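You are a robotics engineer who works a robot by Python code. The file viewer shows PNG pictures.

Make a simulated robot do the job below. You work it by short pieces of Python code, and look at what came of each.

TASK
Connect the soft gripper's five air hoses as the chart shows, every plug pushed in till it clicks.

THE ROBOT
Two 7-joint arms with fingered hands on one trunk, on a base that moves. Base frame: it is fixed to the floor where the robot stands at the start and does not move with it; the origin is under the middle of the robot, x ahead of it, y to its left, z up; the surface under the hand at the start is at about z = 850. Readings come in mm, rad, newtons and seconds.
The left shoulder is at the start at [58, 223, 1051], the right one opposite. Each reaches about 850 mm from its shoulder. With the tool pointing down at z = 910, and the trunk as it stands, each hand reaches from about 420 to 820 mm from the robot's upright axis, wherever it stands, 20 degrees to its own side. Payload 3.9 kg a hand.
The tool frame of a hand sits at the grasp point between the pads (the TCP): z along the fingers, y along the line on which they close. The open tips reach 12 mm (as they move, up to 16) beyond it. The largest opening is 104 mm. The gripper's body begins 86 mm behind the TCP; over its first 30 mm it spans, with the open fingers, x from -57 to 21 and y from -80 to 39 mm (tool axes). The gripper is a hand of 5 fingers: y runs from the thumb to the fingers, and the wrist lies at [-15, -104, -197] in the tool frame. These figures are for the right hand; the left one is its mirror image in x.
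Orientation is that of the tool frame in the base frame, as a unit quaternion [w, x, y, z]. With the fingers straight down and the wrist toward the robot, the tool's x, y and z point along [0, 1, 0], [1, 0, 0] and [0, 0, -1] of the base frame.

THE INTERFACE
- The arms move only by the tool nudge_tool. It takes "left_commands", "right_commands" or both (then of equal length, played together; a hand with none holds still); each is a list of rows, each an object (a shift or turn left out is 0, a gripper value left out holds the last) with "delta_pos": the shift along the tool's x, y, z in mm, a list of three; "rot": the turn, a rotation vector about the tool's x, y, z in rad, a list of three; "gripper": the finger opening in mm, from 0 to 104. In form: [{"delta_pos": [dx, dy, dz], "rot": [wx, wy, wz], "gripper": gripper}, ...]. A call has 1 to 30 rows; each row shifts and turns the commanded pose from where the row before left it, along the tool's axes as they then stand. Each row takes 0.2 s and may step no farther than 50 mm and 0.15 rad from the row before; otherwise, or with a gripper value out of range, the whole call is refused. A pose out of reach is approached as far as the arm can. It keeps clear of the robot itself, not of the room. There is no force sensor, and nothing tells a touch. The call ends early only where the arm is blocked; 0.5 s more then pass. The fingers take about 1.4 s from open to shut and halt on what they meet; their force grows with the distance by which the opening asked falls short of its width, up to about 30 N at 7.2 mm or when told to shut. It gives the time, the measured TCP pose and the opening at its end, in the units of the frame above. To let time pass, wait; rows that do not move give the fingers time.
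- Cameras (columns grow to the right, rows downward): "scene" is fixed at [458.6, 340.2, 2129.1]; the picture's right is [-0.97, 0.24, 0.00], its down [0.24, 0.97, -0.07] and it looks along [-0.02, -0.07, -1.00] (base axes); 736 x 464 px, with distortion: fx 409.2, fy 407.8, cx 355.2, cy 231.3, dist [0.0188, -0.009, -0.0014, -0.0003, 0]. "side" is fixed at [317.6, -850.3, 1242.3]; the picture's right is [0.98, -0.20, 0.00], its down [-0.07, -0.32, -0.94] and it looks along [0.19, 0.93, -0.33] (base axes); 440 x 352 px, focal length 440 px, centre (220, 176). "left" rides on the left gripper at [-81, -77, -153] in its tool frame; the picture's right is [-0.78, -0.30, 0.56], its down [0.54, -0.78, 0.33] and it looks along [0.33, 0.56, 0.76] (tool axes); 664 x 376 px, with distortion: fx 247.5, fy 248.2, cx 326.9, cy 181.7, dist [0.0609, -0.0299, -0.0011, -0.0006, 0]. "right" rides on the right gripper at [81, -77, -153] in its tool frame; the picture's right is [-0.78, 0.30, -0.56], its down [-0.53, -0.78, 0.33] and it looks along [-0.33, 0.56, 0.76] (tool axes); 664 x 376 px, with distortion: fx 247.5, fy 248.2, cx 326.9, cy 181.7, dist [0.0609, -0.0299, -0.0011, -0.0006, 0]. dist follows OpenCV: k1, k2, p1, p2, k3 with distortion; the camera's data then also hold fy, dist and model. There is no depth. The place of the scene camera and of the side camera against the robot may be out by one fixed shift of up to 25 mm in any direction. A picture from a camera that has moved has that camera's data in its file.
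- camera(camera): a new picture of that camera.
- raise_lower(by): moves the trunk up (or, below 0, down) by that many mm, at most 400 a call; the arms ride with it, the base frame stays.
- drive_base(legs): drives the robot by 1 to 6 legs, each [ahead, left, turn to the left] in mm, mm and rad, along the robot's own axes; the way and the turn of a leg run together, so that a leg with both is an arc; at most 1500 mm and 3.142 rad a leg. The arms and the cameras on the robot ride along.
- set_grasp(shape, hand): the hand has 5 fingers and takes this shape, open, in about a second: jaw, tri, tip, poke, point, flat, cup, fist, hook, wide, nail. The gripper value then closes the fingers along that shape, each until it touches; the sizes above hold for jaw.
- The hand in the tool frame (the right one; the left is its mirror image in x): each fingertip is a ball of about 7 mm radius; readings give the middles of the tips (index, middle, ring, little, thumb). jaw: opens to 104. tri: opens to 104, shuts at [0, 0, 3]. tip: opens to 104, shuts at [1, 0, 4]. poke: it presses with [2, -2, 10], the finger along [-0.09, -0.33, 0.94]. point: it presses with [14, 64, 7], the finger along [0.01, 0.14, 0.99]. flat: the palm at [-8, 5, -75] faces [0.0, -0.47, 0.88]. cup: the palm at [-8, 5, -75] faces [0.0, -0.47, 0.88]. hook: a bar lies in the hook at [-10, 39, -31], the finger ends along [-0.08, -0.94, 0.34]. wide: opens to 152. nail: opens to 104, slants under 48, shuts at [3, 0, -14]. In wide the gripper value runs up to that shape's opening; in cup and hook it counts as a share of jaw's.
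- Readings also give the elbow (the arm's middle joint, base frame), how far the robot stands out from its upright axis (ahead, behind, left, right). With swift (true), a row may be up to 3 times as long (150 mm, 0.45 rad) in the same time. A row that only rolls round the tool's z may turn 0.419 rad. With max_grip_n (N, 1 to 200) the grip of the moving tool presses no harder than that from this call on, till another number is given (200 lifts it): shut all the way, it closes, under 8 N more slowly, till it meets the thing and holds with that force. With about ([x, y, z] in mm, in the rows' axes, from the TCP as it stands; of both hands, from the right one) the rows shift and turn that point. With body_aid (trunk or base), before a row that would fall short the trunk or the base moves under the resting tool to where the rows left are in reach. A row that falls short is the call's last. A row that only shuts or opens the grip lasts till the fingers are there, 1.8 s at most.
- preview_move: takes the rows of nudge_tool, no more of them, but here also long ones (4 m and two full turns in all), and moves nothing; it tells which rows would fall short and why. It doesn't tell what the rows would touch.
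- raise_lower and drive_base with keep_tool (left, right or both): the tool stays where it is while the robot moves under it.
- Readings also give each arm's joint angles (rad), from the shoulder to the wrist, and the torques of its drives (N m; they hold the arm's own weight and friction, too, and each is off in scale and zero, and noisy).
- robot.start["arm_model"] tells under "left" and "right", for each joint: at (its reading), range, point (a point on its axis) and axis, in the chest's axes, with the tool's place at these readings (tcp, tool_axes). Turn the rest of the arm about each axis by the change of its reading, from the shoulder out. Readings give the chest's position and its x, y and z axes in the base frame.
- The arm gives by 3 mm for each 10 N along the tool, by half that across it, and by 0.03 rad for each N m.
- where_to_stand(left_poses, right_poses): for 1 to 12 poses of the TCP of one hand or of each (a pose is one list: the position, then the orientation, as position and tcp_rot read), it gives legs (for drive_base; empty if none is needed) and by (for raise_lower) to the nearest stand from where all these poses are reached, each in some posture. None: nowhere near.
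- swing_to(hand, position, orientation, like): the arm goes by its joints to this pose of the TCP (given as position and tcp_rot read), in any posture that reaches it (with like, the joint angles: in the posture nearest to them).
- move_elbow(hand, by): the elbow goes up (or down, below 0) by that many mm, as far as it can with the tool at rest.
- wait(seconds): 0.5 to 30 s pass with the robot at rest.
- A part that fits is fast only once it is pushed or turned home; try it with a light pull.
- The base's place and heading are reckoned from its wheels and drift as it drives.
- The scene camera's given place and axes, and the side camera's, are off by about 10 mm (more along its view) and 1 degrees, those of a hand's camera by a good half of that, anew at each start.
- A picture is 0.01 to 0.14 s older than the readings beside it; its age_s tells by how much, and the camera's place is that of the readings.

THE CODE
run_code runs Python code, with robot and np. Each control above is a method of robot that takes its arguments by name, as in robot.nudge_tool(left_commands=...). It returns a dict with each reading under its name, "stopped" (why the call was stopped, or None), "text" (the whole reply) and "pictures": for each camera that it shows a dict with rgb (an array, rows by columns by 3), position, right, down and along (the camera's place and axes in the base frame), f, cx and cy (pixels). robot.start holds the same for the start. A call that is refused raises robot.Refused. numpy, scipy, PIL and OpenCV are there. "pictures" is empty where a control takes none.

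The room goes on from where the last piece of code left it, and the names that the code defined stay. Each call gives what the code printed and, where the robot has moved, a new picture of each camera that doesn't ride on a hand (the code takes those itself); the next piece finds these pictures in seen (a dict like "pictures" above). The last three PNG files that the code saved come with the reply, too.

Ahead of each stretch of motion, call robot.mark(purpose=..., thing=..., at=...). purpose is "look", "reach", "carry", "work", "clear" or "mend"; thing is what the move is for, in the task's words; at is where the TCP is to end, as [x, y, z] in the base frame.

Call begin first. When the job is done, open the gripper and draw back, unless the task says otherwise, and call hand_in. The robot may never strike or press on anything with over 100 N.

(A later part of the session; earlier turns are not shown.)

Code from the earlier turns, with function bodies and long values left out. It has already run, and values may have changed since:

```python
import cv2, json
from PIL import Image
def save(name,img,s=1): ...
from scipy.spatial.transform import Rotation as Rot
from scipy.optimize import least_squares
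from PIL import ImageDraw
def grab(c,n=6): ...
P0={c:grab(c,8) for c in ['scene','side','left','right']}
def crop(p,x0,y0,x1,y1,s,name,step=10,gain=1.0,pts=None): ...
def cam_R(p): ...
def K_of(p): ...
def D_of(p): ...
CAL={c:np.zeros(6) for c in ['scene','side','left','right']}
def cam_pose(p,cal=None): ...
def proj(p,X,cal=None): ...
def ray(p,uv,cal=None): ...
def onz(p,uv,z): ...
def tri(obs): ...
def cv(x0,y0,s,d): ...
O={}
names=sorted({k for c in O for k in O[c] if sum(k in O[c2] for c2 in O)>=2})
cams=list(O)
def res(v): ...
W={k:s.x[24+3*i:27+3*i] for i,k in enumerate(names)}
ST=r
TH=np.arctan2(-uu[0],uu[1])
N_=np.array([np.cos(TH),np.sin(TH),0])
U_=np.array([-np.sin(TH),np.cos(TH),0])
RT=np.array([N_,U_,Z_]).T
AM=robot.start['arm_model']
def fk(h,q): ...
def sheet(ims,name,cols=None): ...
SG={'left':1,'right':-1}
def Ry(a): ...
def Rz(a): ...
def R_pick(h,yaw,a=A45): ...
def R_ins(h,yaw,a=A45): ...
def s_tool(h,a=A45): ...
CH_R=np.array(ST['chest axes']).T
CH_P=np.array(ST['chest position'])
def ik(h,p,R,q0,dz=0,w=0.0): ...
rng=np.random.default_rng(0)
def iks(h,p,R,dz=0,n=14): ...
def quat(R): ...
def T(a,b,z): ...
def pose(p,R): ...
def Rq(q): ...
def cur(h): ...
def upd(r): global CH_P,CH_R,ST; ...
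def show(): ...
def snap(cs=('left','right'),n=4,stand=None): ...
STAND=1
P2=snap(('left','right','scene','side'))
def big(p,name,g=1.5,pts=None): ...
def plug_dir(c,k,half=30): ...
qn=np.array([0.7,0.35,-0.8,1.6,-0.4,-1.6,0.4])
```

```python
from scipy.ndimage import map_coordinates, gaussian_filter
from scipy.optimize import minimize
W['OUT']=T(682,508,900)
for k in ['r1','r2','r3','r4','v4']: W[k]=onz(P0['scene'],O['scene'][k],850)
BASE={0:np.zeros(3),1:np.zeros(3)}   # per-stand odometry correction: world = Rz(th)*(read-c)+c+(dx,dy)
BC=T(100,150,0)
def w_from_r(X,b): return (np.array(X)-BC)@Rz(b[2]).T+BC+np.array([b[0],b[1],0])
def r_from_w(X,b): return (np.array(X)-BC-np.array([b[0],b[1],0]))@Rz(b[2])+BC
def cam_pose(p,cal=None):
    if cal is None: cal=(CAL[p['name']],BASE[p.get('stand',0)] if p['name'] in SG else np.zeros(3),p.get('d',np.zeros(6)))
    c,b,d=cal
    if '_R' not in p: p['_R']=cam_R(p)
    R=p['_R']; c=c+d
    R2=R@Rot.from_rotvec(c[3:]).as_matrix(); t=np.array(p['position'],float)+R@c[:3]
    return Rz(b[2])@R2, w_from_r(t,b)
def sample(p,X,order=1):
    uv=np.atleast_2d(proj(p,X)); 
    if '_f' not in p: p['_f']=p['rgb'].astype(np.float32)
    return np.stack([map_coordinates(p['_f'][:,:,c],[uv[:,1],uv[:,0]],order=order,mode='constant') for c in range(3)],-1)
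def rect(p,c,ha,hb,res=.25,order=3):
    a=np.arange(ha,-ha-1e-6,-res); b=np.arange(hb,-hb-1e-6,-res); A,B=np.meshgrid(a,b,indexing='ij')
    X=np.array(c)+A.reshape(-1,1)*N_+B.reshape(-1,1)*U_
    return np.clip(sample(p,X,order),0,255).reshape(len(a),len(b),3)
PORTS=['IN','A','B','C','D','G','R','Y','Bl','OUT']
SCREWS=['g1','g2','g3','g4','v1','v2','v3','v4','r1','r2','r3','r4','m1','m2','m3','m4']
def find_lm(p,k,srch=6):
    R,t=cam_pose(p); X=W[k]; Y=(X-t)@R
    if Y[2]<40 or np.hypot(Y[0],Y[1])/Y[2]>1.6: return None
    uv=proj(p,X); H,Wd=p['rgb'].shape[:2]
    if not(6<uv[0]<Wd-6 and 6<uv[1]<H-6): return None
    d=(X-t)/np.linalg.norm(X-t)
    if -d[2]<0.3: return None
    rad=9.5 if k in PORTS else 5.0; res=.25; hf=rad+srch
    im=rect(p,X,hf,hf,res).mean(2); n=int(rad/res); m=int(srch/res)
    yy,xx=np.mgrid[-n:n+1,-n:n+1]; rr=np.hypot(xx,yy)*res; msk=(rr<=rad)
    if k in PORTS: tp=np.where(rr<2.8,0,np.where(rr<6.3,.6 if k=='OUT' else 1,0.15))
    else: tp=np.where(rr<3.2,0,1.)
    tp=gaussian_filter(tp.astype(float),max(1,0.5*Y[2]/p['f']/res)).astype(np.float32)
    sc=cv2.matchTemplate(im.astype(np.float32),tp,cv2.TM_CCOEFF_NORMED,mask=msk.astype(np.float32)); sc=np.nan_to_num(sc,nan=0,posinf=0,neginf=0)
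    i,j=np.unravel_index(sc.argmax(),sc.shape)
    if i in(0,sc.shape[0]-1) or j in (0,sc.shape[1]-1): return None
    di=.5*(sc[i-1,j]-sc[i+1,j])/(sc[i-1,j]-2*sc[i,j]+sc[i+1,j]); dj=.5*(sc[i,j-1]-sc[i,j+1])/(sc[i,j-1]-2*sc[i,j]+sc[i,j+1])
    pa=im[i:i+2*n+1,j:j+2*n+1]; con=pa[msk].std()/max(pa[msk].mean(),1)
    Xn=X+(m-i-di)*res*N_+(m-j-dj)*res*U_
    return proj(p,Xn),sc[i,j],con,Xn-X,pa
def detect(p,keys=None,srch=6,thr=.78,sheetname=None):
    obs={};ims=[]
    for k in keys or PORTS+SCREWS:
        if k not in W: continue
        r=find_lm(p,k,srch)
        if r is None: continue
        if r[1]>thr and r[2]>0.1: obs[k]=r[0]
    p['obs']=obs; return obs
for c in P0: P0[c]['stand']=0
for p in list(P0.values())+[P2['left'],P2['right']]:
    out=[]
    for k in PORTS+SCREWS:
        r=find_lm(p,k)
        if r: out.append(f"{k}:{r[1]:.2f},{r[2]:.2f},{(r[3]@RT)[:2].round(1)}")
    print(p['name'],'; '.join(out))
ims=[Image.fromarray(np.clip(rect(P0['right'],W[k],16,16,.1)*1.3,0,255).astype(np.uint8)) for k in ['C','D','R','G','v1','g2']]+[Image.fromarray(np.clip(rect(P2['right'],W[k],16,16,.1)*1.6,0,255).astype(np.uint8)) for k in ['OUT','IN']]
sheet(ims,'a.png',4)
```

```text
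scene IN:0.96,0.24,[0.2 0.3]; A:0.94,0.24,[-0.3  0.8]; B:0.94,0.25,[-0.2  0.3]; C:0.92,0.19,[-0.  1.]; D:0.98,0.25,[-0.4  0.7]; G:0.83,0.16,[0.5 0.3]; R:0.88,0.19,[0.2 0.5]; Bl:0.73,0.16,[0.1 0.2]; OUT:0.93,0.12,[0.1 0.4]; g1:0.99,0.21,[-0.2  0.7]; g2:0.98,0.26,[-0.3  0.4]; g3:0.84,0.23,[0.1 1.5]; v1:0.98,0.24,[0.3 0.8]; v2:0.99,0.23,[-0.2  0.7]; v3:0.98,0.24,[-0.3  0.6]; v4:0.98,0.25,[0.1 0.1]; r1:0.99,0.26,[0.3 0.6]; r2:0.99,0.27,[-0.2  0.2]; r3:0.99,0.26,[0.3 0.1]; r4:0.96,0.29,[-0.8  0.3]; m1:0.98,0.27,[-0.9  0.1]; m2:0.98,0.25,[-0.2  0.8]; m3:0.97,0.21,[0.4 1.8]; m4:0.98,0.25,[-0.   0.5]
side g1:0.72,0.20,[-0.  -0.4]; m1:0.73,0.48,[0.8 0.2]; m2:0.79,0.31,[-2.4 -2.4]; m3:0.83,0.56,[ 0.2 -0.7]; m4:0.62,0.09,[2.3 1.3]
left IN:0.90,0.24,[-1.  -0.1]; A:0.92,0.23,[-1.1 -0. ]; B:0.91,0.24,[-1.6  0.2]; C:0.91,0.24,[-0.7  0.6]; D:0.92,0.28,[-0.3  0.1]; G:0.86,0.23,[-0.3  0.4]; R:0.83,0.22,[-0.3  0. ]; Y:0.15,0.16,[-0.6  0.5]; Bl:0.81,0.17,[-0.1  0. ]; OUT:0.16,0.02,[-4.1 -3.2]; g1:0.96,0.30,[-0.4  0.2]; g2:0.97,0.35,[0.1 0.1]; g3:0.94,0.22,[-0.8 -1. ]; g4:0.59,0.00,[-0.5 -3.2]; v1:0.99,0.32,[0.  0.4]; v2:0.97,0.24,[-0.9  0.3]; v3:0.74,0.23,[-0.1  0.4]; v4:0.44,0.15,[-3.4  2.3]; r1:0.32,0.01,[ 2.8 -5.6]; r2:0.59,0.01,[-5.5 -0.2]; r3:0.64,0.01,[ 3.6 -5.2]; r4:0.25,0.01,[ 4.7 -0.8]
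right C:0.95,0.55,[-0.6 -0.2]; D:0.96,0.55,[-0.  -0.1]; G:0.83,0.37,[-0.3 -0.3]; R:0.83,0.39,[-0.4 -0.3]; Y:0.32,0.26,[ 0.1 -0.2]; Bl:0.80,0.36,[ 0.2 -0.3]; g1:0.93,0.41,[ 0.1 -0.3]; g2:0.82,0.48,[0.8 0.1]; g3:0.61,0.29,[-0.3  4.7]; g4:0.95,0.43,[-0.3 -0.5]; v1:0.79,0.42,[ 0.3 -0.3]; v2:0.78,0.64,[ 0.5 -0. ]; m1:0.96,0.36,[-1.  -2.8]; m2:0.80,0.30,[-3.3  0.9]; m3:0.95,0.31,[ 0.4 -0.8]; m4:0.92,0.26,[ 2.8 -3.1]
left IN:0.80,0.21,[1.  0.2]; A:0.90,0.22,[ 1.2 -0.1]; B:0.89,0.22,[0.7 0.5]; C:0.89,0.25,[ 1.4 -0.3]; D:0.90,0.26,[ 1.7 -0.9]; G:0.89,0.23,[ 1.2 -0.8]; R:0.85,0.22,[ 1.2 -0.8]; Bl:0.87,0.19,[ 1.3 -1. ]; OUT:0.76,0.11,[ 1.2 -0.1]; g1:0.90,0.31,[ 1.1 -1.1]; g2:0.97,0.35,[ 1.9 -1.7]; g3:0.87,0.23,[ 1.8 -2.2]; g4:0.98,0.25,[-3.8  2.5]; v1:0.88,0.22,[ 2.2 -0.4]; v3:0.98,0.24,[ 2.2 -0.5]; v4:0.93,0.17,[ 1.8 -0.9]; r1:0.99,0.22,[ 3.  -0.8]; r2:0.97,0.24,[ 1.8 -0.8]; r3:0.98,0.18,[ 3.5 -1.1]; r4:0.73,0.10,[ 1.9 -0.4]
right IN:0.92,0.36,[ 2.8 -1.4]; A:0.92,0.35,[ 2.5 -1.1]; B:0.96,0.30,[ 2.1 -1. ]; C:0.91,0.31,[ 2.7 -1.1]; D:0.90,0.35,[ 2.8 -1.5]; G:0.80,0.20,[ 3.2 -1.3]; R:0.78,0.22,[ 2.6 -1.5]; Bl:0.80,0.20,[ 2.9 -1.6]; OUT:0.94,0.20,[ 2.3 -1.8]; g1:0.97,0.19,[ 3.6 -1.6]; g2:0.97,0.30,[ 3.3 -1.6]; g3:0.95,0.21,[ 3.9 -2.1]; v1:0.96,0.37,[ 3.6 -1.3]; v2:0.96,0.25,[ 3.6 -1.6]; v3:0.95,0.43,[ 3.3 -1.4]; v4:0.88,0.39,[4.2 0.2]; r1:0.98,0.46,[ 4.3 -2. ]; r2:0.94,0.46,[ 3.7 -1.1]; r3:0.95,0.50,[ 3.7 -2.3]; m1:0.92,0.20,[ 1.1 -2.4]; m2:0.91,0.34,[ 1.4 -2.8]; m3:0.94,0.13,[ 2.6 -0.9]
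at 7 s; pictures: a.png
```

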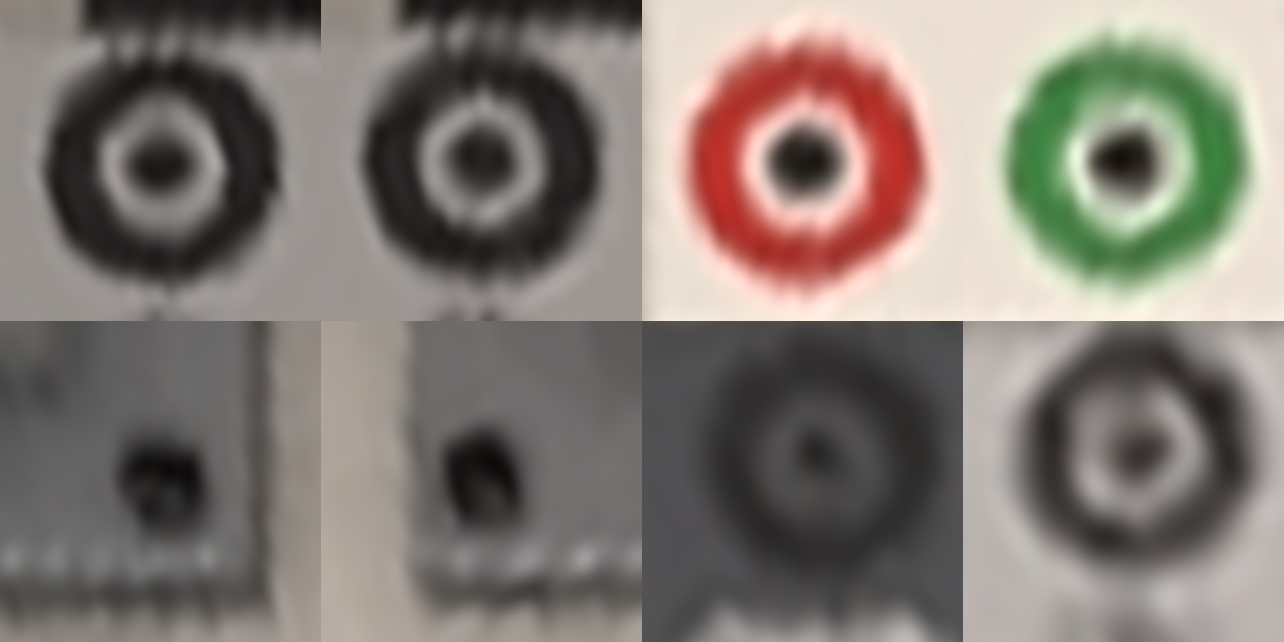

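```python
def find_lm(p,k,srch=6):
    R,t=cam_pose(p); X=W[k]; Y=(X-t)@R
    if Y[2]<40 or np.hypot(Y[0],Y[1])/Y[2]>1.6: return None
    uv=proj(p,X); H,Wd=p['rgb'].shape[:2]
    if not(9<uv[0]<Wd-9 and 9<uv[1]<H-9): return None
    d=(X-t)/np.linalg.norm(X-t)
    if -d[2]<0.3: return None
    rad=(13.0 if k in('G','R','Y','Bl','OUT') else 10.5) if k in PORTS else 5.5; res=.25; hf=rad+srch
    im=rect(p,X,hf,hf,res).min(2); n=int(rad/res); m=int(srch/res)
    yy,xx=np.mgrid[-n:n+1,-n:n+1]; rr=np.hypot(xx,yy)*res; msk=(rr<=rad)
    if k in PORTS: tp=np.where(rr<3.5,0,np.where(rr<6.3,1,np.where(rr<11.8,0.15,1)))
    else: tp=np.where(rr<3.5,0,1.)
    tp=gaussian_filter(tp.astype(float),max(1,0.7*Y[2]/p['f']/res)).astype(np.float32)
    sc=cv2.matchTemplate(im.astype(np.float32),tp,cv2.TM_CCOEFF_NORMED,mask=msk.astype(np.float32)); sc=np.nan_to_num(sc,nan=0,posinf=0,neginf=0)
    i,j=np.unravel_index(sc.argmax(),sc.shape)
    if i in(0,sc.shape[0]-1) or j in (0,sc.shape[1]-1): return None
    di=.5*(sc[i-1,j]-sc[i+1,j])/(sc[i-1,j]-2*sc[i,j]+sc[i+1,j]); dj=.5*(sc[i,j-1]-sc[i,j+1])/(sc[i,j-1]-2*sc[i,j]+sc[i,j+1])
    pa=im[i:i+2*n+1,j:j+2*n+1]; con=pa[msk].std()/max(pa[msk].mean(),1)
    Xn=X+(m-i-di)*res*N_+(m-j-dj)*res*U_
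    return proj(p,Xn),sc[i,j],con,Xn-X,pa
FILLED=set()
def detect(p,srch=6,skip=()):
    obs={}
    for k in PORTS+SCREWS:
        if k in FILLED or k in skip: continue
        r=find_lm(p,k,srch)
        if r is not None and r[1]>(.8 if k in PORTS else .92) and r[2]>(0.08 if k=='OUT' else .15): obs[k]=r[0]
    p['obs']=obs; return obs
for c in ('scene','left','right'): detect(P0[c],4)
P0['side']['obs']={k:v for k,v in O['side'].items() if k in PORTS+SCREWS}
detect(P2['left'],6,skip=('g4',)); detect(P2['right'],7)
VIEWS=[P0['scene'],P0['side'],P0['left'],P0['right'],P2['left'],P2['right']]
from scipy.sparse import lil_matrix
def BA(verbose=True,sd=(.4,.0012)):
    LM=[k for k in PORTS+SCREWS]; stands=sorted(BASE)[1:]; hv=[p for p in VIEWS if p['name'] in SG]
    nC=24;nL=3*len(LM);nB=3*len(stands)
    x0=np.r_[np.concatenate([CAL[c] for c in cams]),np.concatenate([W[k] for k in LM]),np.concatenate([BASE[s] for s in stands]),np.concatenate([p.get('d',np.zeros(6)) for p in hv])]
    sc=np.r_[[1,1,1,.003,.003,.003]*4,np.ones(nL),[1,1,.002]*len(stands),[1,1,1,.003,.003,.003]*len(hv)]
    def un(x):
        C={c:x[6*i:6*i+6] for i,c in enumerate(cams)}; Wn={k:x[nC+3*i:nC+3*i+3] for i,k in enumerate(LM)}
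        B={0:np.zeros(3),**{s:x[nC+nL+3*i:nC+nL+3*i+3] for i,s in enumerate(stands)}}
        Dd={id(p):x[nC+nL+nB+6*i:nC+nL+nB+6*i+6] for i,p in enumerate(hv)}; return C,Wn,B,Dd
    def rv(p,C,Wn,B,Dd):
        ks=list(p['obs'])
        if not ks: return np.zeros(0)
        hand=p['name'] in SG
        cal=(C[p['name']],B[p['stand']] if hand else np.zeros(3),Dd[id(p)] if hand else np.zeros(6))
        sg=np.array([.2 if k in PORTS else .4 for k in ks])*(2 if p['name']=='side' else 1)
        return ((np.atleast_2d(proj(p,[Wn[k] for k in ks],cal))-np.array([p['obs'][k] for k in ks]))/sg[:,None]).ravel()
    def rp(C,Wn,B,Dd):
        r=[]
        for c in cams:
            st,sr=(18,0.012) if c in('scene','side') else (4,0.007); r+=[C[c][:3]/st,C[c][3:]/sr]
        for s in stands: r+=[B[s][:2]/10,B[s][2:]/.015]
        for p in hv: r+=[Dd[id(p)][:3]/sd[0],Dd[id(p)][3:]/sd[1]]
        V=np.array([Wn[k] for k in ['IN','A','B','C','D']]); r+=[(np.diff(V,2,axis=0)/.05).ravel(),np.diff(V[:,2])/.05]
        r+=[np.diff([Wn[k][2] for k in ['G','R','Y','Bl']])/.05,(Wn['G']+Wn['Bl']-Wn['R']-Wn['Y'])/.05,np.diff([Wn[k][2] for k in SCREWS])/.2]
        r+=[np.concatenate([(Wn[k]-W[k])/50 for k in LM])]
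        return np.concatenate(r)
    x=x0.copy()
    for it in range(5):
        u=un(x); rs=[rv(p,*u) for p in VIEWS]+[rp(*u)]; off=np.cumsum([0]+[len(r) for r in rs]); r0=np.concatenate(rs); J=np.zeros((len(r0),len(x)))
        for j in range(len(x)):
            xx=x.copy(); xx[j]+=1e-3*sc[j]; u=un(xx)
            for i,p in enumerate(VIEWS):
                if j<nC: use=cams[j//6]==p['name']
                elif j<nC+nL: use=LM[(j-nC)//3] in p['obs']
                elif j<nC+nL+nB: use=p['name'] in SG and p['stand']==stands[(j-nC-nL)//3]
                else: use=hv[(j-nC-nL-nB)//6] is p
                if use: J[off[i]:off[i+1],j]=(rv(p,*u)-rs[i])/1e-3
            J[off[-2]:,j]=(rp(*u)-rs[-1])/1e-3
        w=np.ones(len(r0)); w[:off[-2]]=1/(1+(r0[:off[-2]]/(2.5 if it else 20))**2)
        Hh=J.T@(J*w[:,None]); dx=-np.linalg.solve(Hh,J.T@(w*r0)); x+=dx*sc
        if it>1 and np.abs(dx).max()<.03: break
    C,Wn,B,Dd=un(x); sig=np.sqrt(np.diag(np.linalg.inv(Hh)))*sc
    CAL.update(C);W.update(Wn);BASE.update(B)
    for p in hv: p['d']=Dd[id(p)]
    if verbose:
        for i,c in enumerate(cams):
            if c in SG: print(c,CAL[c][:3].round(2),(1000*CAL[c][3:]).round(1),'+-',sig[6*i:6*i+3].round(2))
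        print('base',{s:B[s].round(4).tolist() for s in stands})
        print({k:(W[k]@RT).round(1).tolist() for k in ['IN','D','G','Bl','OUT','v1']})
        print('rms',[round(float(np.sqrt(np.mean(rv(p,C,Wn,B,Dd)**2))),1) if p['obs'] else None for p in VIEWS])
import time
t0=time.time();BA();print(time.time()-t0)
ims=[]
PL=['h1L','h1R','h2L','h2R','h3L','h3R','h4L','h4R','kL','kR']
def teal(im): return (im[...,1]+im[...,2])/2-im[...,0]
def plug_top(p,k,z,c0=None,res=.25):
    c=np.array(W[k] if c0 is None else c0,float);c[2]=z
    im=rect(p,c,18,26,res)
    m=teal(im)/im.mean(2).clip(20) if k[0]=='h' else 1-im.mean(2)/np.median(im.mean(2))
    A,B=np.meshgrid(np.arange(18,-18.01,-res),np.arange(26,-26.01,-res),indexing='ij')
    sgn=1 if k[-1]=='L' else -1; R,t=cam_pose(p); bl=0.7*np.linalg.norm(c-t)/p['f']
    from scipy.special import erf
    E=lambda x: .5+.5*erf(x/bl/1.414)
    def f(v):
        al=((A-v[0])*np.sin(v[2])+(B-v[1])*np.cos(v[2])*sgn); pe=(A-v[0])*np.cos(v[2])-(B-v[1])*np.sin(v[2])*sgn
        M=np.c_[(E(13-abs(al))*E(7-abs(pe))).ravel(),((E(pe+2.5)-E(pe-2.5))*E(-al-23)).ravel(),(E(13+10-abs(al))*(E(pe+3)-E(pe-3))).ravel(),np.ones(al.size)]
        return M@np.linalg.lstsq(M,m.ravel(),rcond=None)[0]-m.ravel()
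    v=least_squares(f,[0,0,0.],x_scale=[1,1,.05]).x
    return c+v[0]*N_+v[1]*U_, np.sin(v[2])*N_+np.cos(v[2])*sgn*U_, im
ZP=W['v1'][2]-1.2
PD={}
for k in PL:
    out=[]
    for p in VIEWS:
        if p['name']=='side':continue
        uv=proj(p,W[k])
        if not(15<uv[0]<p['rgb'].shape[1]-15 and 15<uv[1]<p['rgb'].shape[0]-15): continue
        c,d,im=plug_top(p,k,ZP); out.append(f"{p['name']}{(c@RT)[:2].round(1)} {np.degrees(np.arcsin(d@N_)):.1f}")
        if p['name']=='scene': PD[k]=(c,d)
    print(k,out)
```

```text
left [-0.09 -3.6  -0.5 ] [ 4.4 -8.3  4.2] +- [2.85 2.95 2.74]
right [-3.38  1.63 -2.69] [-4.1 -8.6 -2.2] +- [2.88 2.86 2.75]
base {1: [-2.2348, -1.4068, 0.002]}
{'IN': [674.3, 409.3, 881.7], 'D': [674.6, 240.0, 881.7], 'G': [642.5, 76.7, 952.6], 'Bl': [694.8, 129.2, 952.6], 'OUT': [683.3, 509.3, 897.3], 'v1': [636.4, 209.6, 850.5]}
rms [0.2, 0.3, 0.2, 0.1, 0.2, 0.2]
0.20083880424499512
h1L ['scene[564.3 357. ] -3.4', 'left[563.4 356.7] -3.5', 'left[563.4 356.2] -4.5', 'right[563.6 356.4] -3.2']
h1R ['scene[ 597.4 -137.8] 3.5', 'left[ 597.2 -139.1] 5.1', 'right[ 596.9 -138. ] 4.8', 'right[ 597.  -138.9] 7.5']
h2L ['scene[499.9 107.2] 3.1', 'left[499.3 107.3] 2.9', 'right[499.1 108.4] 3.0', 'left[499.1 107. ] 2.0', 'right[499.3 107.2] 4.3']
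h2R ['scene[ 475.4 -387.6] -3.1', 'right[ 474.5 -389.7] -2.8', 'right[ 474.8 -389. ] 0.1']
h3L ['scene[432.1 -92.6] 3.0', 'left[431.6 -93.3] 1.3', 'right[431.1 -91.8] 1.5', 'left[411.4 -78.1] -60.3', 'right[432.7 -92.5] 14.2']
h3R ['scene[ 416.1 -588.2] -3.3', 'right[ 417.7 -579.5] -11.0']
h4L ['scene[419.2 702.3] -0.2', 'left[417.9 701.4] 0.8']
h4R ['scene[420.6 207.8] 0.9', 'left[420.  207.3] 0.0', 'left[420.  206.3] 0.3', 'right[420.1 207.3] -0.5']
kL ['scene[465.2 608.2] -1.6', 'left[463.1 608.1] 0.4', 'right[463.9 607.7] 0.1']
kR ['scene[466.1 264.7] -0.2', 'left[464.4 264.6] -0.0', 'left[464.2 263.7] 0.7', 'right[464.4 264.8] 0.4']
at 7 s; pictures: none, as the robot has not moved
```

```python
def to_r(p,R=None):
    b=BASE[STAND]; return (r_from_w(p,b), None if R is None else Rz(-b[2])@R)
def curw(h):
    p,R=cur(h); b=BASE[STAND]; return w_from_r(p,b),Rz(b[2])@R
PIN={'left':np.array([-.5,0,3.5]),'right':np.array([.5,0,3.5])}
def yaw_of(h,d): d=np.array(d)*SG[h]; return np.arctan2(-d[0],d[1])
def dirv(h,deg): return np.sin(np.radians(deg))*N_+np.cos(np.radians(deg))*SG[h]*U_
TG={'left':(T(563.5,356.6,ZP),dirv('left',-3.5)),'right':(T(597.1,-138.4,ZP),dirv('right',4.3))}
def pick_pose(h,off=(0,0,0)):
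    c,d=TG[h]; R=R_pick(h,yaw_of(h,d)); return c+np.array(off)-R@PIN[h],R
for h in ('right','left'):
    p,R=to_r(*pick_pose(h,T(-30,0,150)))
    q=ik(h,p,R,qn,0,w=.3)[0]; print(q)
    robot.mark(purpose='reach',thing=f'{h} plug of the teal hose for valve C and the red finger',at=list(p))
    upd(robot.swing_to(hand=h,position=list(p),orientation=quat(R),like=list(q)))
    print(cur(h)[0]-p,Rot.from_matrix(cur(h)[1]@R.T).as_rotvec())
show()
P3=snap(('left','right','side'))
for h in SG: big(P3[h],h[0]+'.png',pts=proj(P3[h],[TG[h][0]]+[W[k] for k in PORTS]))
```

```text
[ 0.527  0.121 -0.355  1.856 -0.515 -1.709 -0.241]
[ 0.962  0.679 -0.216] [ 0.    -0.002  0.005]
[ 0.493 -0.056 -0.377  1.855 -0.774 -1.791 -0.226]
[ 0.504  0.155 -0.616] [-0.003  0.002 -0.005]
t 17.5 base [ 50.8 126.2] 0.0048 chest [  24.  123. 1240.] travel [-354.0, 38.0]
left [ 537.1  354.1 1001.5] w 104.0 q [ 0.54  0.06 -0.48  1.87 -0.65 -1.89 -0.12] elb [244. 364. 967.] tips [-0.6, 58.5, 2.1] [-0.2, -59.8, 2.1]
right [ 570.9 -137.9 1001.9] w 104.0 q [ 0.62  0.3  -0.55  1.86 -0.33 -1.8  -0.04] elb [ 259. -184.  991.] tips [1.2, 58.2, 1.8] [0.2, -59.7, 2.5]
at 18 s; pictures: scene, side, l.png, r.png
```

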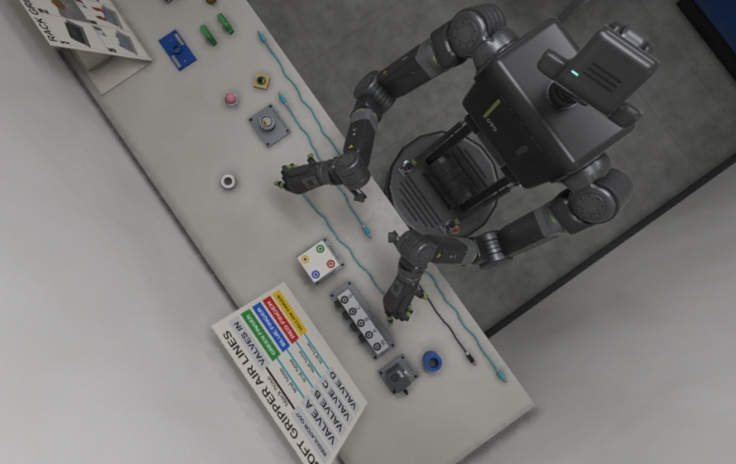

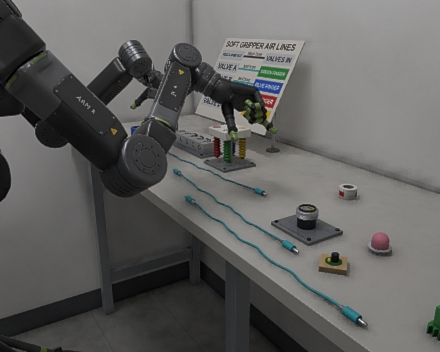

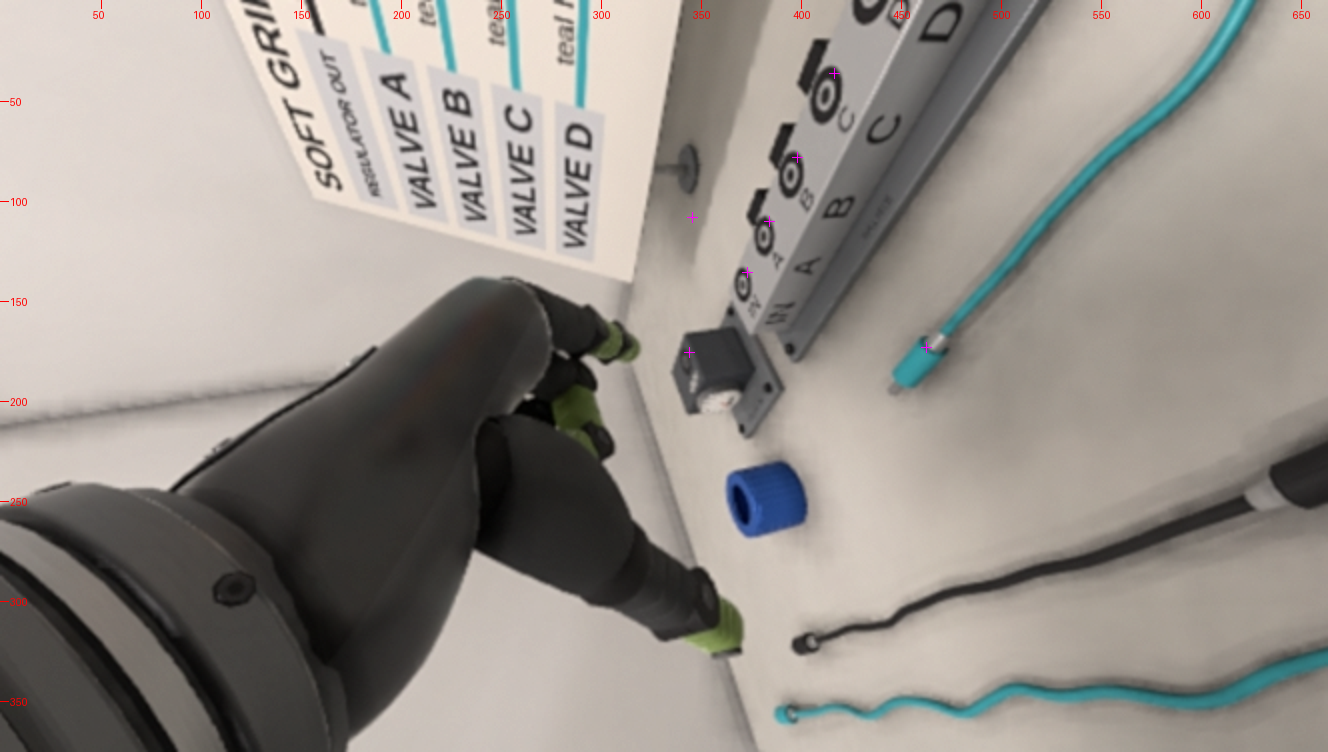

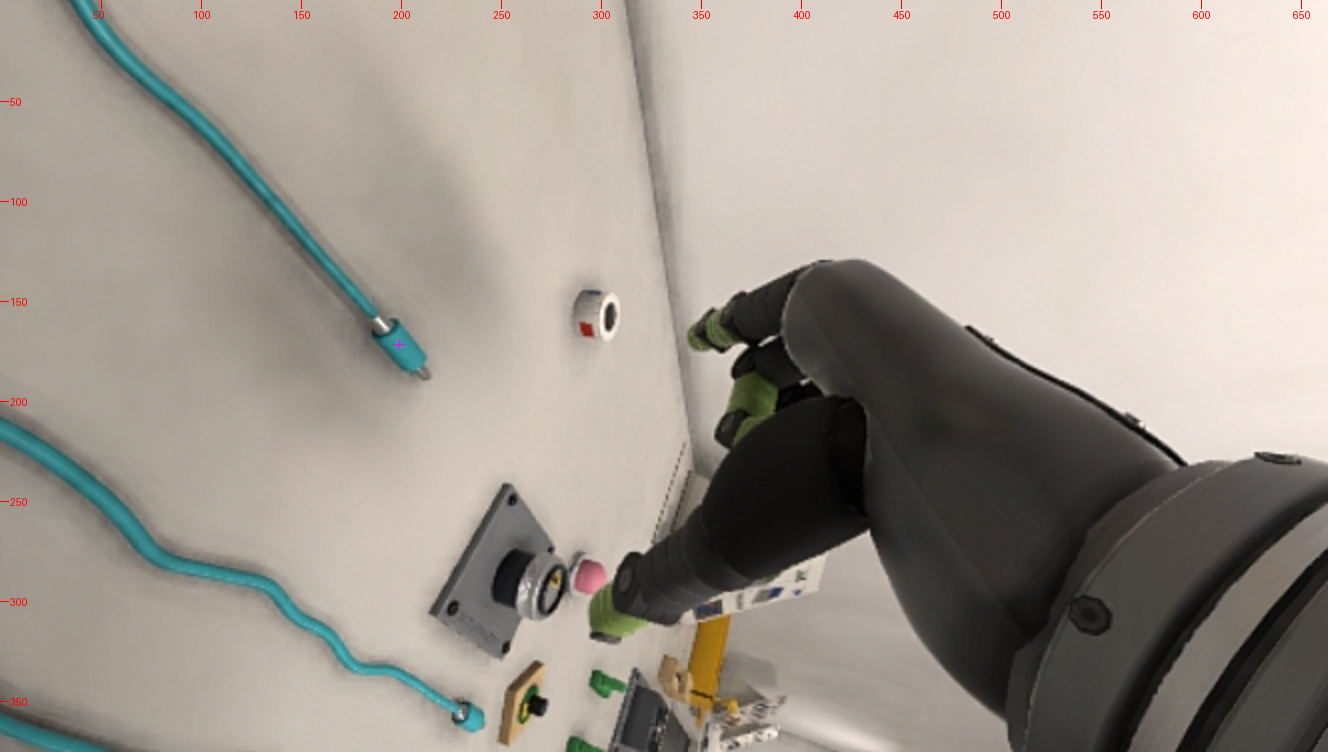

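```python
def status(p,srch=14):
    out=[]
    for k in PORTS+SCREWS:
        r=find_lm(p,k,srch)
        if r and r[1]>.7: out.append(f"{k}:{r[1]:.2f},{r[2]:.2f},{(r[3]@RT)[:2].round(1)}")
    print(p['name'],'; '.join(out))
for h in SG:
    status(P3[h]); p=P3[h]; c,R=p['tcp']; print((np.array(p['position'])-c)@R, R.T@p['along'])
    c,R=P2[h]['tcp']; print((np.array(P2[h]['position'])-c)@R, R.T@P2[h]['along'])
def tool_pts(p,X): 
    c,R=p['tcp']; b=BASE[p['stand']]; return w_from_r(np.atleast_2d(X)@R.T+c,b)
ims=[]
for h in SG:
    p=P3[h]; uv=proj(p,tool_pts(p,p['tips'][[0,4]]))
    for q in uv: ims.append(crop(p,q[0]-25,q[1]-25,q[0]+25,q[1]+25,12,None,gain=1.8,pts=[q]))
sheet(ims,'a.png',2)
```

```text
left IN:0.83,0.33,[-0.8 11.5]; A:0.89,0.39,[-0.6 10.9]; B:0.92,0.48,[-0.6 10.4]; C:0.94,0.53,[-0.6  9.8]; v3:0.85,0.32,[-2.8  9.6]; r1:0.87,0.36,[-2.2 10.9]; r2:0.84,0.34,[-1.9 10.7]; r3:0.92,0.31,[-2.1 11. ]
[ -81.103  -78.986 -150.811] [0.334 0.556 0.761]
[ -80.323  -78.711 -152.773] [0.334 0.557 0.76 ]
right m1:0.80,0.48,[-1.6 -9.5]; m2:0.78,0.42,[ 1.8 -8.6]; m4:0.80,0.53,[-0.  -6.5]
[  80.797  -76.374 -153.315] [-0.333  0.555  0.762]
[  80.321  -74.261 -152.269] [-0.334  0.557  0.76 ]
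at 18 s; pictures: a.png
```

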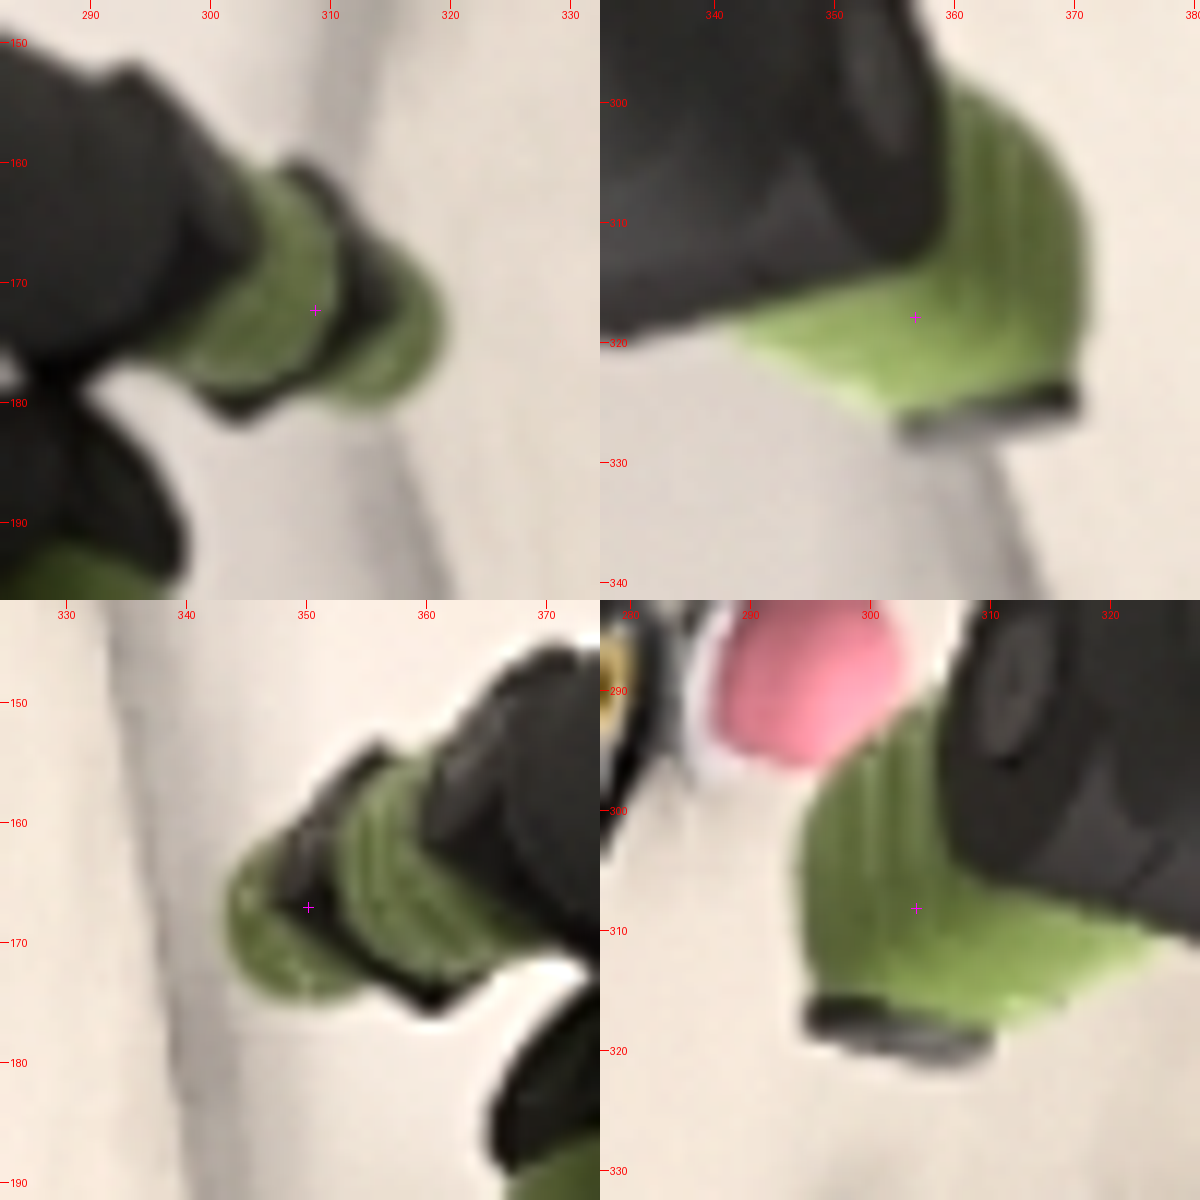

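```python
r=robot.camera(camera='left'); print(r.keys()); print(r['text'])
for h in SG: detect(P3[h],14)
for h,ks in (('left',['v3','r1','r2']),('right',['m1','m2','m4'])):
    for k in ks: P3[h]['obs'][k]=find_lm(P3[h],k,14)[0]
VIEWS+= [P3['left'],P3['right']]
BA(sd=(1.0,.003))
for h in SG:
    p=P3[h]; print(p['d'],proj(p,tool_pts(p,p['tips'][[0,4]])))
    print({k:(proj(p,W[k])-p['obs'][k]).round(1).tolist() for k in p['obs']})
```

```text
dict_keys(['stopped', 'text', 'taken', 'pictures'])
taken
left [-2.64 -4.61 -3.15] [ 2.5 -9.   5.4] +- [1.99 2.67 2.21]
right [-3.76 -0.61 -5.29] [ -4.1 -10.9  -1.6] +- [2.33 2.58 2.23]
base {1: [1.1294, -3.3897, 0.0013]}
{'IN': [671.7, 409.3, 889.2], 'D': [671.8, 241.5, 889.2], 'G': [640.1, 79.6, 959.0], 'Bl': [692.1, 131.7, 959.0], 'OUT': [680.7, 508.2, 905.0], 'v1': [634.3, 211.4, 857.6]}
rms [0.2, 0.3, 0.2, 0.2, 0.2, 0.2, 0.2, 0.2]
[-0.124 -0.538 -0.369  0.001 -0.001  0.   ] [[312.382 174.14 ]
 [361.035 317.723]]
{'IN': [-0.0, -0.0], 'A': [0.0, 0.0], 'B': [0.0, -0.0], 'C': [-0.0, -0.0], 'r3': [0.0, 0.1], 'v3': [-0.3, 0.0], 'r1': [0.1, -0.0], 'r2': [-0.1, -0.1]}
[ 0.026 -0.227  0.038  0.     0.     0.   ] [[350.899 170.078]
 [305.451 310.141]]
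{'m1': [-0.0, -0.0], 'm2': [0.0, 0.2], 'm4': [0.0, -0.2]}
at 18 s; pictures: none, as the robot has not moved
```

```python
CT={}
for h in SG:
    R=Rq(robot.start[h+'_tcp_rot']); c=np.array(robot.start[h+'_position'])
    print(h,(P0[h]['position']-c)@R, Rot.from_matrix(R.T@cam_R(P0[h])).as_rotvec())
    CT[h]=((P0[h]['position']-c)@R,R.T@cam_R(P0[h]))
def tcp_of(p):
    t,Rc=CT[p['name']]; R=cam_R(p)@Rc.T; return np.array(p['position'])-R@t,R
for p in [P2['left'],P2['right'],P3['left'],P3['right']]:
    c,R=tcp_of(p); print(c-p['tcp'][0],Rot.from_matrix(R@p['tcp'][1].T).as_rotvec()); p['tcp']=(c,R)
r=robot.preview_move(left_commands=[{'delta_pos':[0,0,10]}]); print(r['text'])
```

```text
left [ -82.632  -78.2   -152.567] [-0.675 -0.669 -2.506]
right [  81.8  -76.5 -153.8] [-0.674  0.671  2.505]
[-0.716  1.96   0.356] [ 0.    -0.003 -0.002]
[ 2.758 -0.51  -1.463] [ 0.001 -0.001 -0.001]
[-1.389  1.756 -0.311] [-0.001 -0.003 -0.001]
[ 0.361 -1.01   0.069] [ 0.001  0.001 -0.001]
every row is in reach
left fingertips at the last pose, as now bent (base frame): [[425.0, 553.0, 993.0], [380.0, 502.0, 1035.0], [375.0, 506.0, 1052.0], [372.0, 510.0, 1064.0], [317.0, 505.0, 994.0]]
at 18 s; pictures: scene, side
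```

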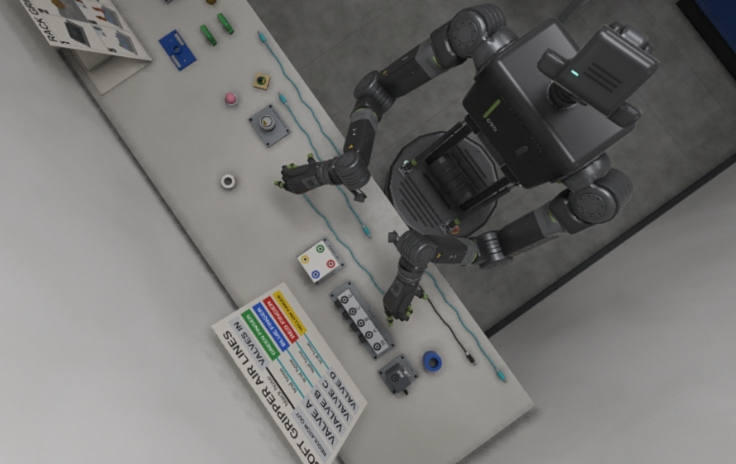

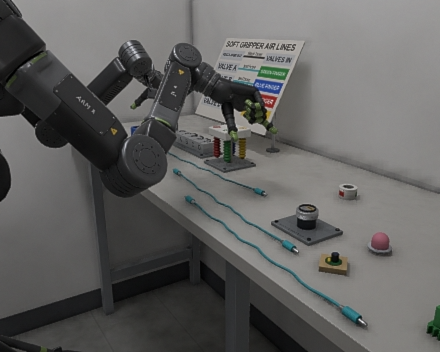

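```python
for h in SG: CT[h]=(np.array([-81.*SG[h],-77,-153]),CT[h][1])
def toolcam(h):
    return dict(name=h,stand=0,position=CT[h][0],_R=CT[h][1],f=247.5,fy=248.2,cx=326.9,cy=181.7,dist=P0[h]['dist'])
TIPOBS={'left':[(np.array([-.8,58.5,2.3]),np.array([311.8,172.9]),np.array([.9,.9])),(np.array([-.2,-59.6,2.3]),np.array([361,316.]),np.array([1.2,4]))],
        'right':[(np.array([1.2,58.3,2.4]),np.array([351,167.5]),np.array([.9,.9])),(np.array([.2,-59.6,2.4]),np.array([303.8,307.]),np.array([1.2,4]))]}
TC={h:toolcam(h) for h in SG}
import inspect
def BA(verbose=True,sd=(.8,.0015)):
    LM=[k for k in PORTS+SCREWS]; stands=sorted(BASE)[1:]; hv=[p for p in VIEWS if p['name'] in SG]
    nC=24;nL=3*len(LM);nB=3*len(stands)
    x0=np.r_[np.concatenate([CAL[c] for c in cams]),np.concatenate([W[k] for k in LM]),np.concatenate([BASE[s] for s in stands]),np.concatenate([p.get('d',np.zeros(6)) for p in hv])]
    sc=np.r_[[1,1,1,.003,.003,.003]*4,np.ones(nL),[1,1,.002]*len(stands),[1,1,1,.003,.003,.003]*len(hv)]
    def un(x):
        C={c:x[6*i:6*i+6] for i,c in enumerate(cams)}; Wn={k:x[nC+3*i:nC+3*i+3] for i,k in enumerate(LM)}
        B={0:np.zeros(3),**{s:x[nC+nL+3*i:nC+nL+3*i+3] for i,s in enumerate(stands)}}
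        Dd={id(p):x[nC+nL+nB+6*i:nC+nL+nB+6*i+6] for i,p in enumerate(hv)}; return C,Wn,B,Dd
    def rv(p,C,Wn,B,Dd):
        ks=list(p['obs'])
        if not ks: return np.zeros(0)
        hand=p['name'] in SG
        cal=(C[p['name']],B[p['stand']] if hand else np.zeros(3),Dd[id(p)] if hand else np.zeros(6))
        sg=np.array([.15 if k in PORTS else .35 for k in ks])*(2 if p['name']=='side' else 1)
        return ((np.atleast_2d(proj(p,[Wn[k] for k in ks],cal))-np.array([p['obs'][k] for k in ks]))/sg[:,None]).ravel()
    def rp(C,Wn,B,Dd):
        r=[]
        for c in cams:
            st,sr=(18,0.012) if c in('scene','side') else (4,0.007); r+=[C[c][:3]/st,C[c][3:]/sr]
        for h in SG:
            for X,uv,sg in TIPOBS[h]: r+=[(proj(TC[h],X,(C[h],np.zeros(3),np.zeros(6)))-uv)/sg]
        for s in stands: r+=[B[s][:2]/10,B[s][2:]/.015]
        for p in hv: r+=[Dd[id(p)][:3]/sd[0],Dd[id(p)][3:]/sd[1]]
        V=np.array([Wn[k] for k in ['IN','A','B','C','D']]); r+=[(np.diff(V,2,axis=0)/.05).ravel(),np.diff(V[:,2])/.05]
        r+=[np.diff([Wn[k][2] for k in ['G','R','Y','Bl']])/.05,(Wn['G']+Wn['Bl']-Wn['R']-Wn['Y'])/.05,np.diff([Wn[k][2] for k in SCREWS])/.2]
        r+=[np.concatenate([(Wn[k]-W[k])/50 for k in LM])]
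        return np.concatenate(r)
    x=x0.copy()
    for it in range(5):
        u=un(x); rs=[rv(p,*u) for p in VIEWS]+[rp(*u)]; off=np.cumsum([0]+[len(r) for r in rs]); r0=np.concatenate(rs); J=np.zeros((len(r0),len(x)))
        for j in range(len(x)):
            xx=x.copy(); xx[j]+=1e-3*sc[j]; u=un(xx)
            for i,p in enumerate(VIEWS):
                if j<nC: use=cams[j//6]==p['name']
                elif j<nC+nL: use=LM[(j-nC)//3] in p['obs']
                elif j<nC+nL+nB: use=p['name'] in SG and p['stand']==stands[(j-nC-nL)//3]
                else: use=hv[(j-nC-nL-nB)//6] is p
                if use: J[off[i]:off[i+1],j]=(rv(p,*u)-rs[i])/1e-3
            J[off[-2]:,j]=(rp(*u)-rs[-1])/1e-3
        w=np.ones(len(r0)); w[:off[-2]]=1/(1+(r0[:off[-2]]/(2.5 if it else 20))**2)
        Hh=J.T@(J*w[:,None]); dx=-np.linalg.solve(Hh,J.T@(w*r0)); x+=dx*sc
        if it>1 and np.abs(dx).max()<.03: break
    C,Wn,B,Dd=un(x); sig=np.sqrt(np.diag(np.linalg.inv(Hh)))*sc
    CAL.update(C);W.update(Wn);BASE.update(B)
    for p in hv: p['d']=Dd[id(p)]
    if verbose:
        for i,c in enumerate(cams):
            if c in SG: print(c,CAL[c][:3].round(2),(1000*CAL[c][3:]).round(1),'+-',sig[6*i:6*i+3].round(2))
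        print('base',{s:B[s].round(4).tolist() for s in stands[-3:]})
        print({k:(W[k]@RT).round(1).tolist() for k in ['IN','D','G','Bl','OUT','v1']},'sz',sig[nC+2].round(2))
        print('rms',[round(float(np.sqrt(np.mean(rv(p,C,Wn,B,Dd)**2))),1) if p['obs'] else None for p in VIEWS[-8:]])
BA()
# ---- plug model
GEO=dict(r=7.,L=13.,rs=3.,Ls=12.,rf=3.2,Lf=10.)
def cyl(o,d,c,s,r,a0,a1):
    oc=o-c; oa=oc@s; da=d@s; op=oc-oa*s; dp=d-da[:,None]*s
    A=(dp*dp).sum(1); B=dp@op; C=op@op-r*r; D=B*B-A*C; ok=D>0; sq=np.sqrt(np.where(ok,D,0))
    t0=(-B-sq)/A;t1=(-B+sq)/A; u0=(a0-oa)/da;u1=(a1-oa)/da
    tn=np.maximum(t0,np.minimum(u0,u1)); tf=np.minimum(t1,np.maximum(u0,u1))
    return np.where(ok&(tn<tf),tn,1e9)
def roi_rays(p,X,rad=32,ss=4):
    R,t=cam_pose(p); uv=proj(p,X); z=((X-t)@R)[2]; n=int(rad*p['f']/z*(np.linalg.norm(X-t)/z)**.5)+2
    H,Wd=p['rgb'].shape[:2]; x0=max(0,int(uv[0])-n);x1=min(Wd,int(uv[0])+n+1);y0=max(0,int(uv[1])-n);y1=min(H,int(uv[1])+n+1)
    xs=x0-.5+(np.arange((x1-x0)*ss)+.5)/ss; ys=y0-.5+(np.arange((y1-y0)*ss)+.5)/ss; XX,YY=np.meshgrid(xs,ys)
    nn=cv2.undistortPoints(np.c_[XX.ravel(),YY.ravel()].reshape(-1,1,2),K_of(p),D_of(p)).reshape(-1,2)
    d=np.c_[nn,np.ones(len(nn))]@R.T; d/=np.linalg.norm(d,axis=1)[:,None]
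    return dict(o=t,d=d,box=(x0,y0,x1,y1),ss=ss,shape=(y1-y0,x1-x0),p=p)
def render(ro,c,s,g=None,blur=.8):
    g=g or GEO; o,d=ro['o'],ro['d']
    ts=np.array([cyl(o,d,c,s,g['r'],-g['L'],g['L']),cyl(o,d,c,s,g['rs'],g['L'],g['L']+g['Ls']),cyl(o,d,c,s,g['rf'],-g['L']-g['Lf'],-g['L']),cyl(o,d,c,s,2.5,-g['L']-g['Lf']-25,-g['L']-g['Lf'])])
    lab=np.where(ts.min(0)<1e8,ts.argmin(0),-1); H,Wd=ro['shape']; ss=ro['ss']
    return [gaussian_filter((lab==k).reshape(H,ss,Wd,ss).mean((1,3)),blur) for k in range(4)]
def alpha_teal(im):
    im=im.astype(float); t=np.minimum(im[...,1],im[...,2])-im[...,0]; t=t/(np.maximum(im[...,1],im[...,2])+15)
    return np.clip((t+.06)/.5,0,1)
def alpha_black(im):
    g=im.astype(float).mean(2); bg=np.percentile(g,70); return np.clip((bg*.85-g)/(bg*.85-bg*.3),0,1)
def wire(p,c,s,g=None):
    g=g or GEO; e1=np.cross(s,[.3,.5,.8]);e1/=np.linalg.norm(e1);e2=np.cross(s,e1); th=np.linspace(0,2*np.pi,25); L=[]
    t=cam_pose(p)[1]; w=np.cross(s,c-t); w/=np.linalg.norm(w)
    for r,a0,a1 in [(g['r'],-g['L'],g['L']),(g['rs'],g['L'],g['L']+g['Ls']),(g['rf'],-g['L']-g['Lf'],-g['L'])]:
        for a in (a0,a1): L.append(proj(p,c+a*s+r*(np.cos(th)[:,None]*e1+np.sin(th)[:,None]*e2)))
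        for sg in(1,-1): L.append(proj(p,[c+a0*s+sg*r*w,c+a1*s+sg*r*w]))
    return L
def view(p,X,half=32,s=None,lines=(),gain=1.6,pts=None,size=640):
    uv=proj(p,X); H,Wd=p['rgb'].shape[:2]; x0=int(np.clip(uv[0]-half,0,Wd-2*half));y0=int(np.clip(uv[1]-half,0,H-2*half)); s=s or size/(2*half)
    im=crop(p,x0,y0,x0+2*half,y0+2*half,s,None,gain=gain,pts=pts); d=ImageDraw.Draw(im)
    for l in lines: d.line([((q[0]-x0+.5)*s,(q[1]-y0+.5)*s) for q in l],fill=(255,255,0))
    return im
def fit_lying(ps,c0,d0,black=False,freez=False,geo=False):
    ros=[roi_rays(p,c0) for p in ps]; al=[]
    for ro in ros:
        x0,y0,x1,y1=ro['box']; al.append((alpha_black if black else alpha_teal)(ro['p']['rgb'][y0:y1,x0:x1]))
    def un(v):
        g=dict(GEO,r=GEO['r']+v[4],L=GEO['L']+v[5]); return c0+RT@np.array([v[0],v[1],v[3]]),Rz(v[2]/15)@d0,g
    def f(v):
        c,s,g=un(v); r=[]
        for ro,a in zip(ros,al):
            m=render(ro,c,s,g); r.append(((m[0]+.6*m[3]-a)*(1-.7*m[3])*((1-m[1]-m[2]) if black else 1)).ravel())
        return np.concatenate(r+[[v[3]*(.05 if freez else 100)],v[4:]*.3])
    v=np.zeros(6)
    for it in range(12):
        r=f(v); J=np.array([(f(v+.25*e)-f(v-.25*e))/.5 for e in np.eye(6)]).T; dv=-np.linalg.lstsq(J,r,rcond=None)[0]; v+=np.clip(dv,-2.5,2.5)
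        if np.abs(dv).max()<.04: break
    return un(v)
ZP=W['v1'][2]-1.0
ims=[]
for h,k in (('left','h1L'),('right','h1R')):
    c,d,_=plug_top(P0['scene'],k,ZP,onz(P0['scene'],O['scene'][k],ZP))
    for ps,fz in (([P0[h],P3[h]],True),([P3[h]],False)):
        c2,d2,g=fit_lying(ps,c,d,freez=fz); print(h,(c@RT).round(1),(c2@RT).round(1),round(np.degrees(np.arcsin(d2@N_)),1),g)
    TG[h]=(c2,d2); ims.append(view(P3[h],c2,28,lines=wire(P3[h],c2,d2)))
sheet(ims,'a.png')
```

```text
left [-0.82 -3.32 -4.91] [ 0.5 -9.5  5.2] +- [0.64 0.9  1.09]
right [-2.81  0.9  -5.63] [ -5.4 -14.3  -3.6] +- [0.7  0.94 1.32]
base {1: [0.3636, -2.6532, 0.0015]}
{'IN': [668.1, 409.6, 889.2], 'D': [668.4, 242.0, 889.2], 'G': [637.1, 80.0, 958.8], 'Bl': [688.9, 132.1, 958.7], 'OUT': [676.9, 508.5, 904.9], 'v1': [630.9, 211.8, 857.7]} sz 1.05
rms [0.3, 0.3, 0.3, 0.2, 0.3, 0.3, 0.3, 0.3]
left [559.2 357.9 856.7] [558.7 357.  856.6] -3.8 {'r': np.float64(6.640299534731449), 'L': np.float64(12.173716732590448), 'rs': 3.0, 'Ls': 12.0, 'rf': 3.2, 'Lf': 10.0}
left [559.2 357.9 856.7] [558.7 356.8 856.7] -3.8 {'r': np.float64(6.617847877684636), 'L': np.float64(12.076688059682764), 'rs': 3.0, 'Ls': 12.0, 'rf': 3.2, 'Lf': 10.0}
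right [ 592.5 -131.6  856.7] [ 590.2 -129.8  860.3] 3.8 {'r': np.float64(6.4903581337995035), 'L': np.float64(11.93463386733003), 'rs': 3.0, 'Ls': 12.0, 'rf': 3.2, 'Lf': 10.0}
right [ 592.5 -131.6  856.7] [ 592.3 -132.6  856.7] 3.9 {'r': np.float64(6.593546618213969), 'L': np.float64(12.171769303459575), 'rs': 3.0, 'Ls': 12.0, 'rf': 3.2, 'Lf': 10.0}
at 18 s; pictures: a.png
```

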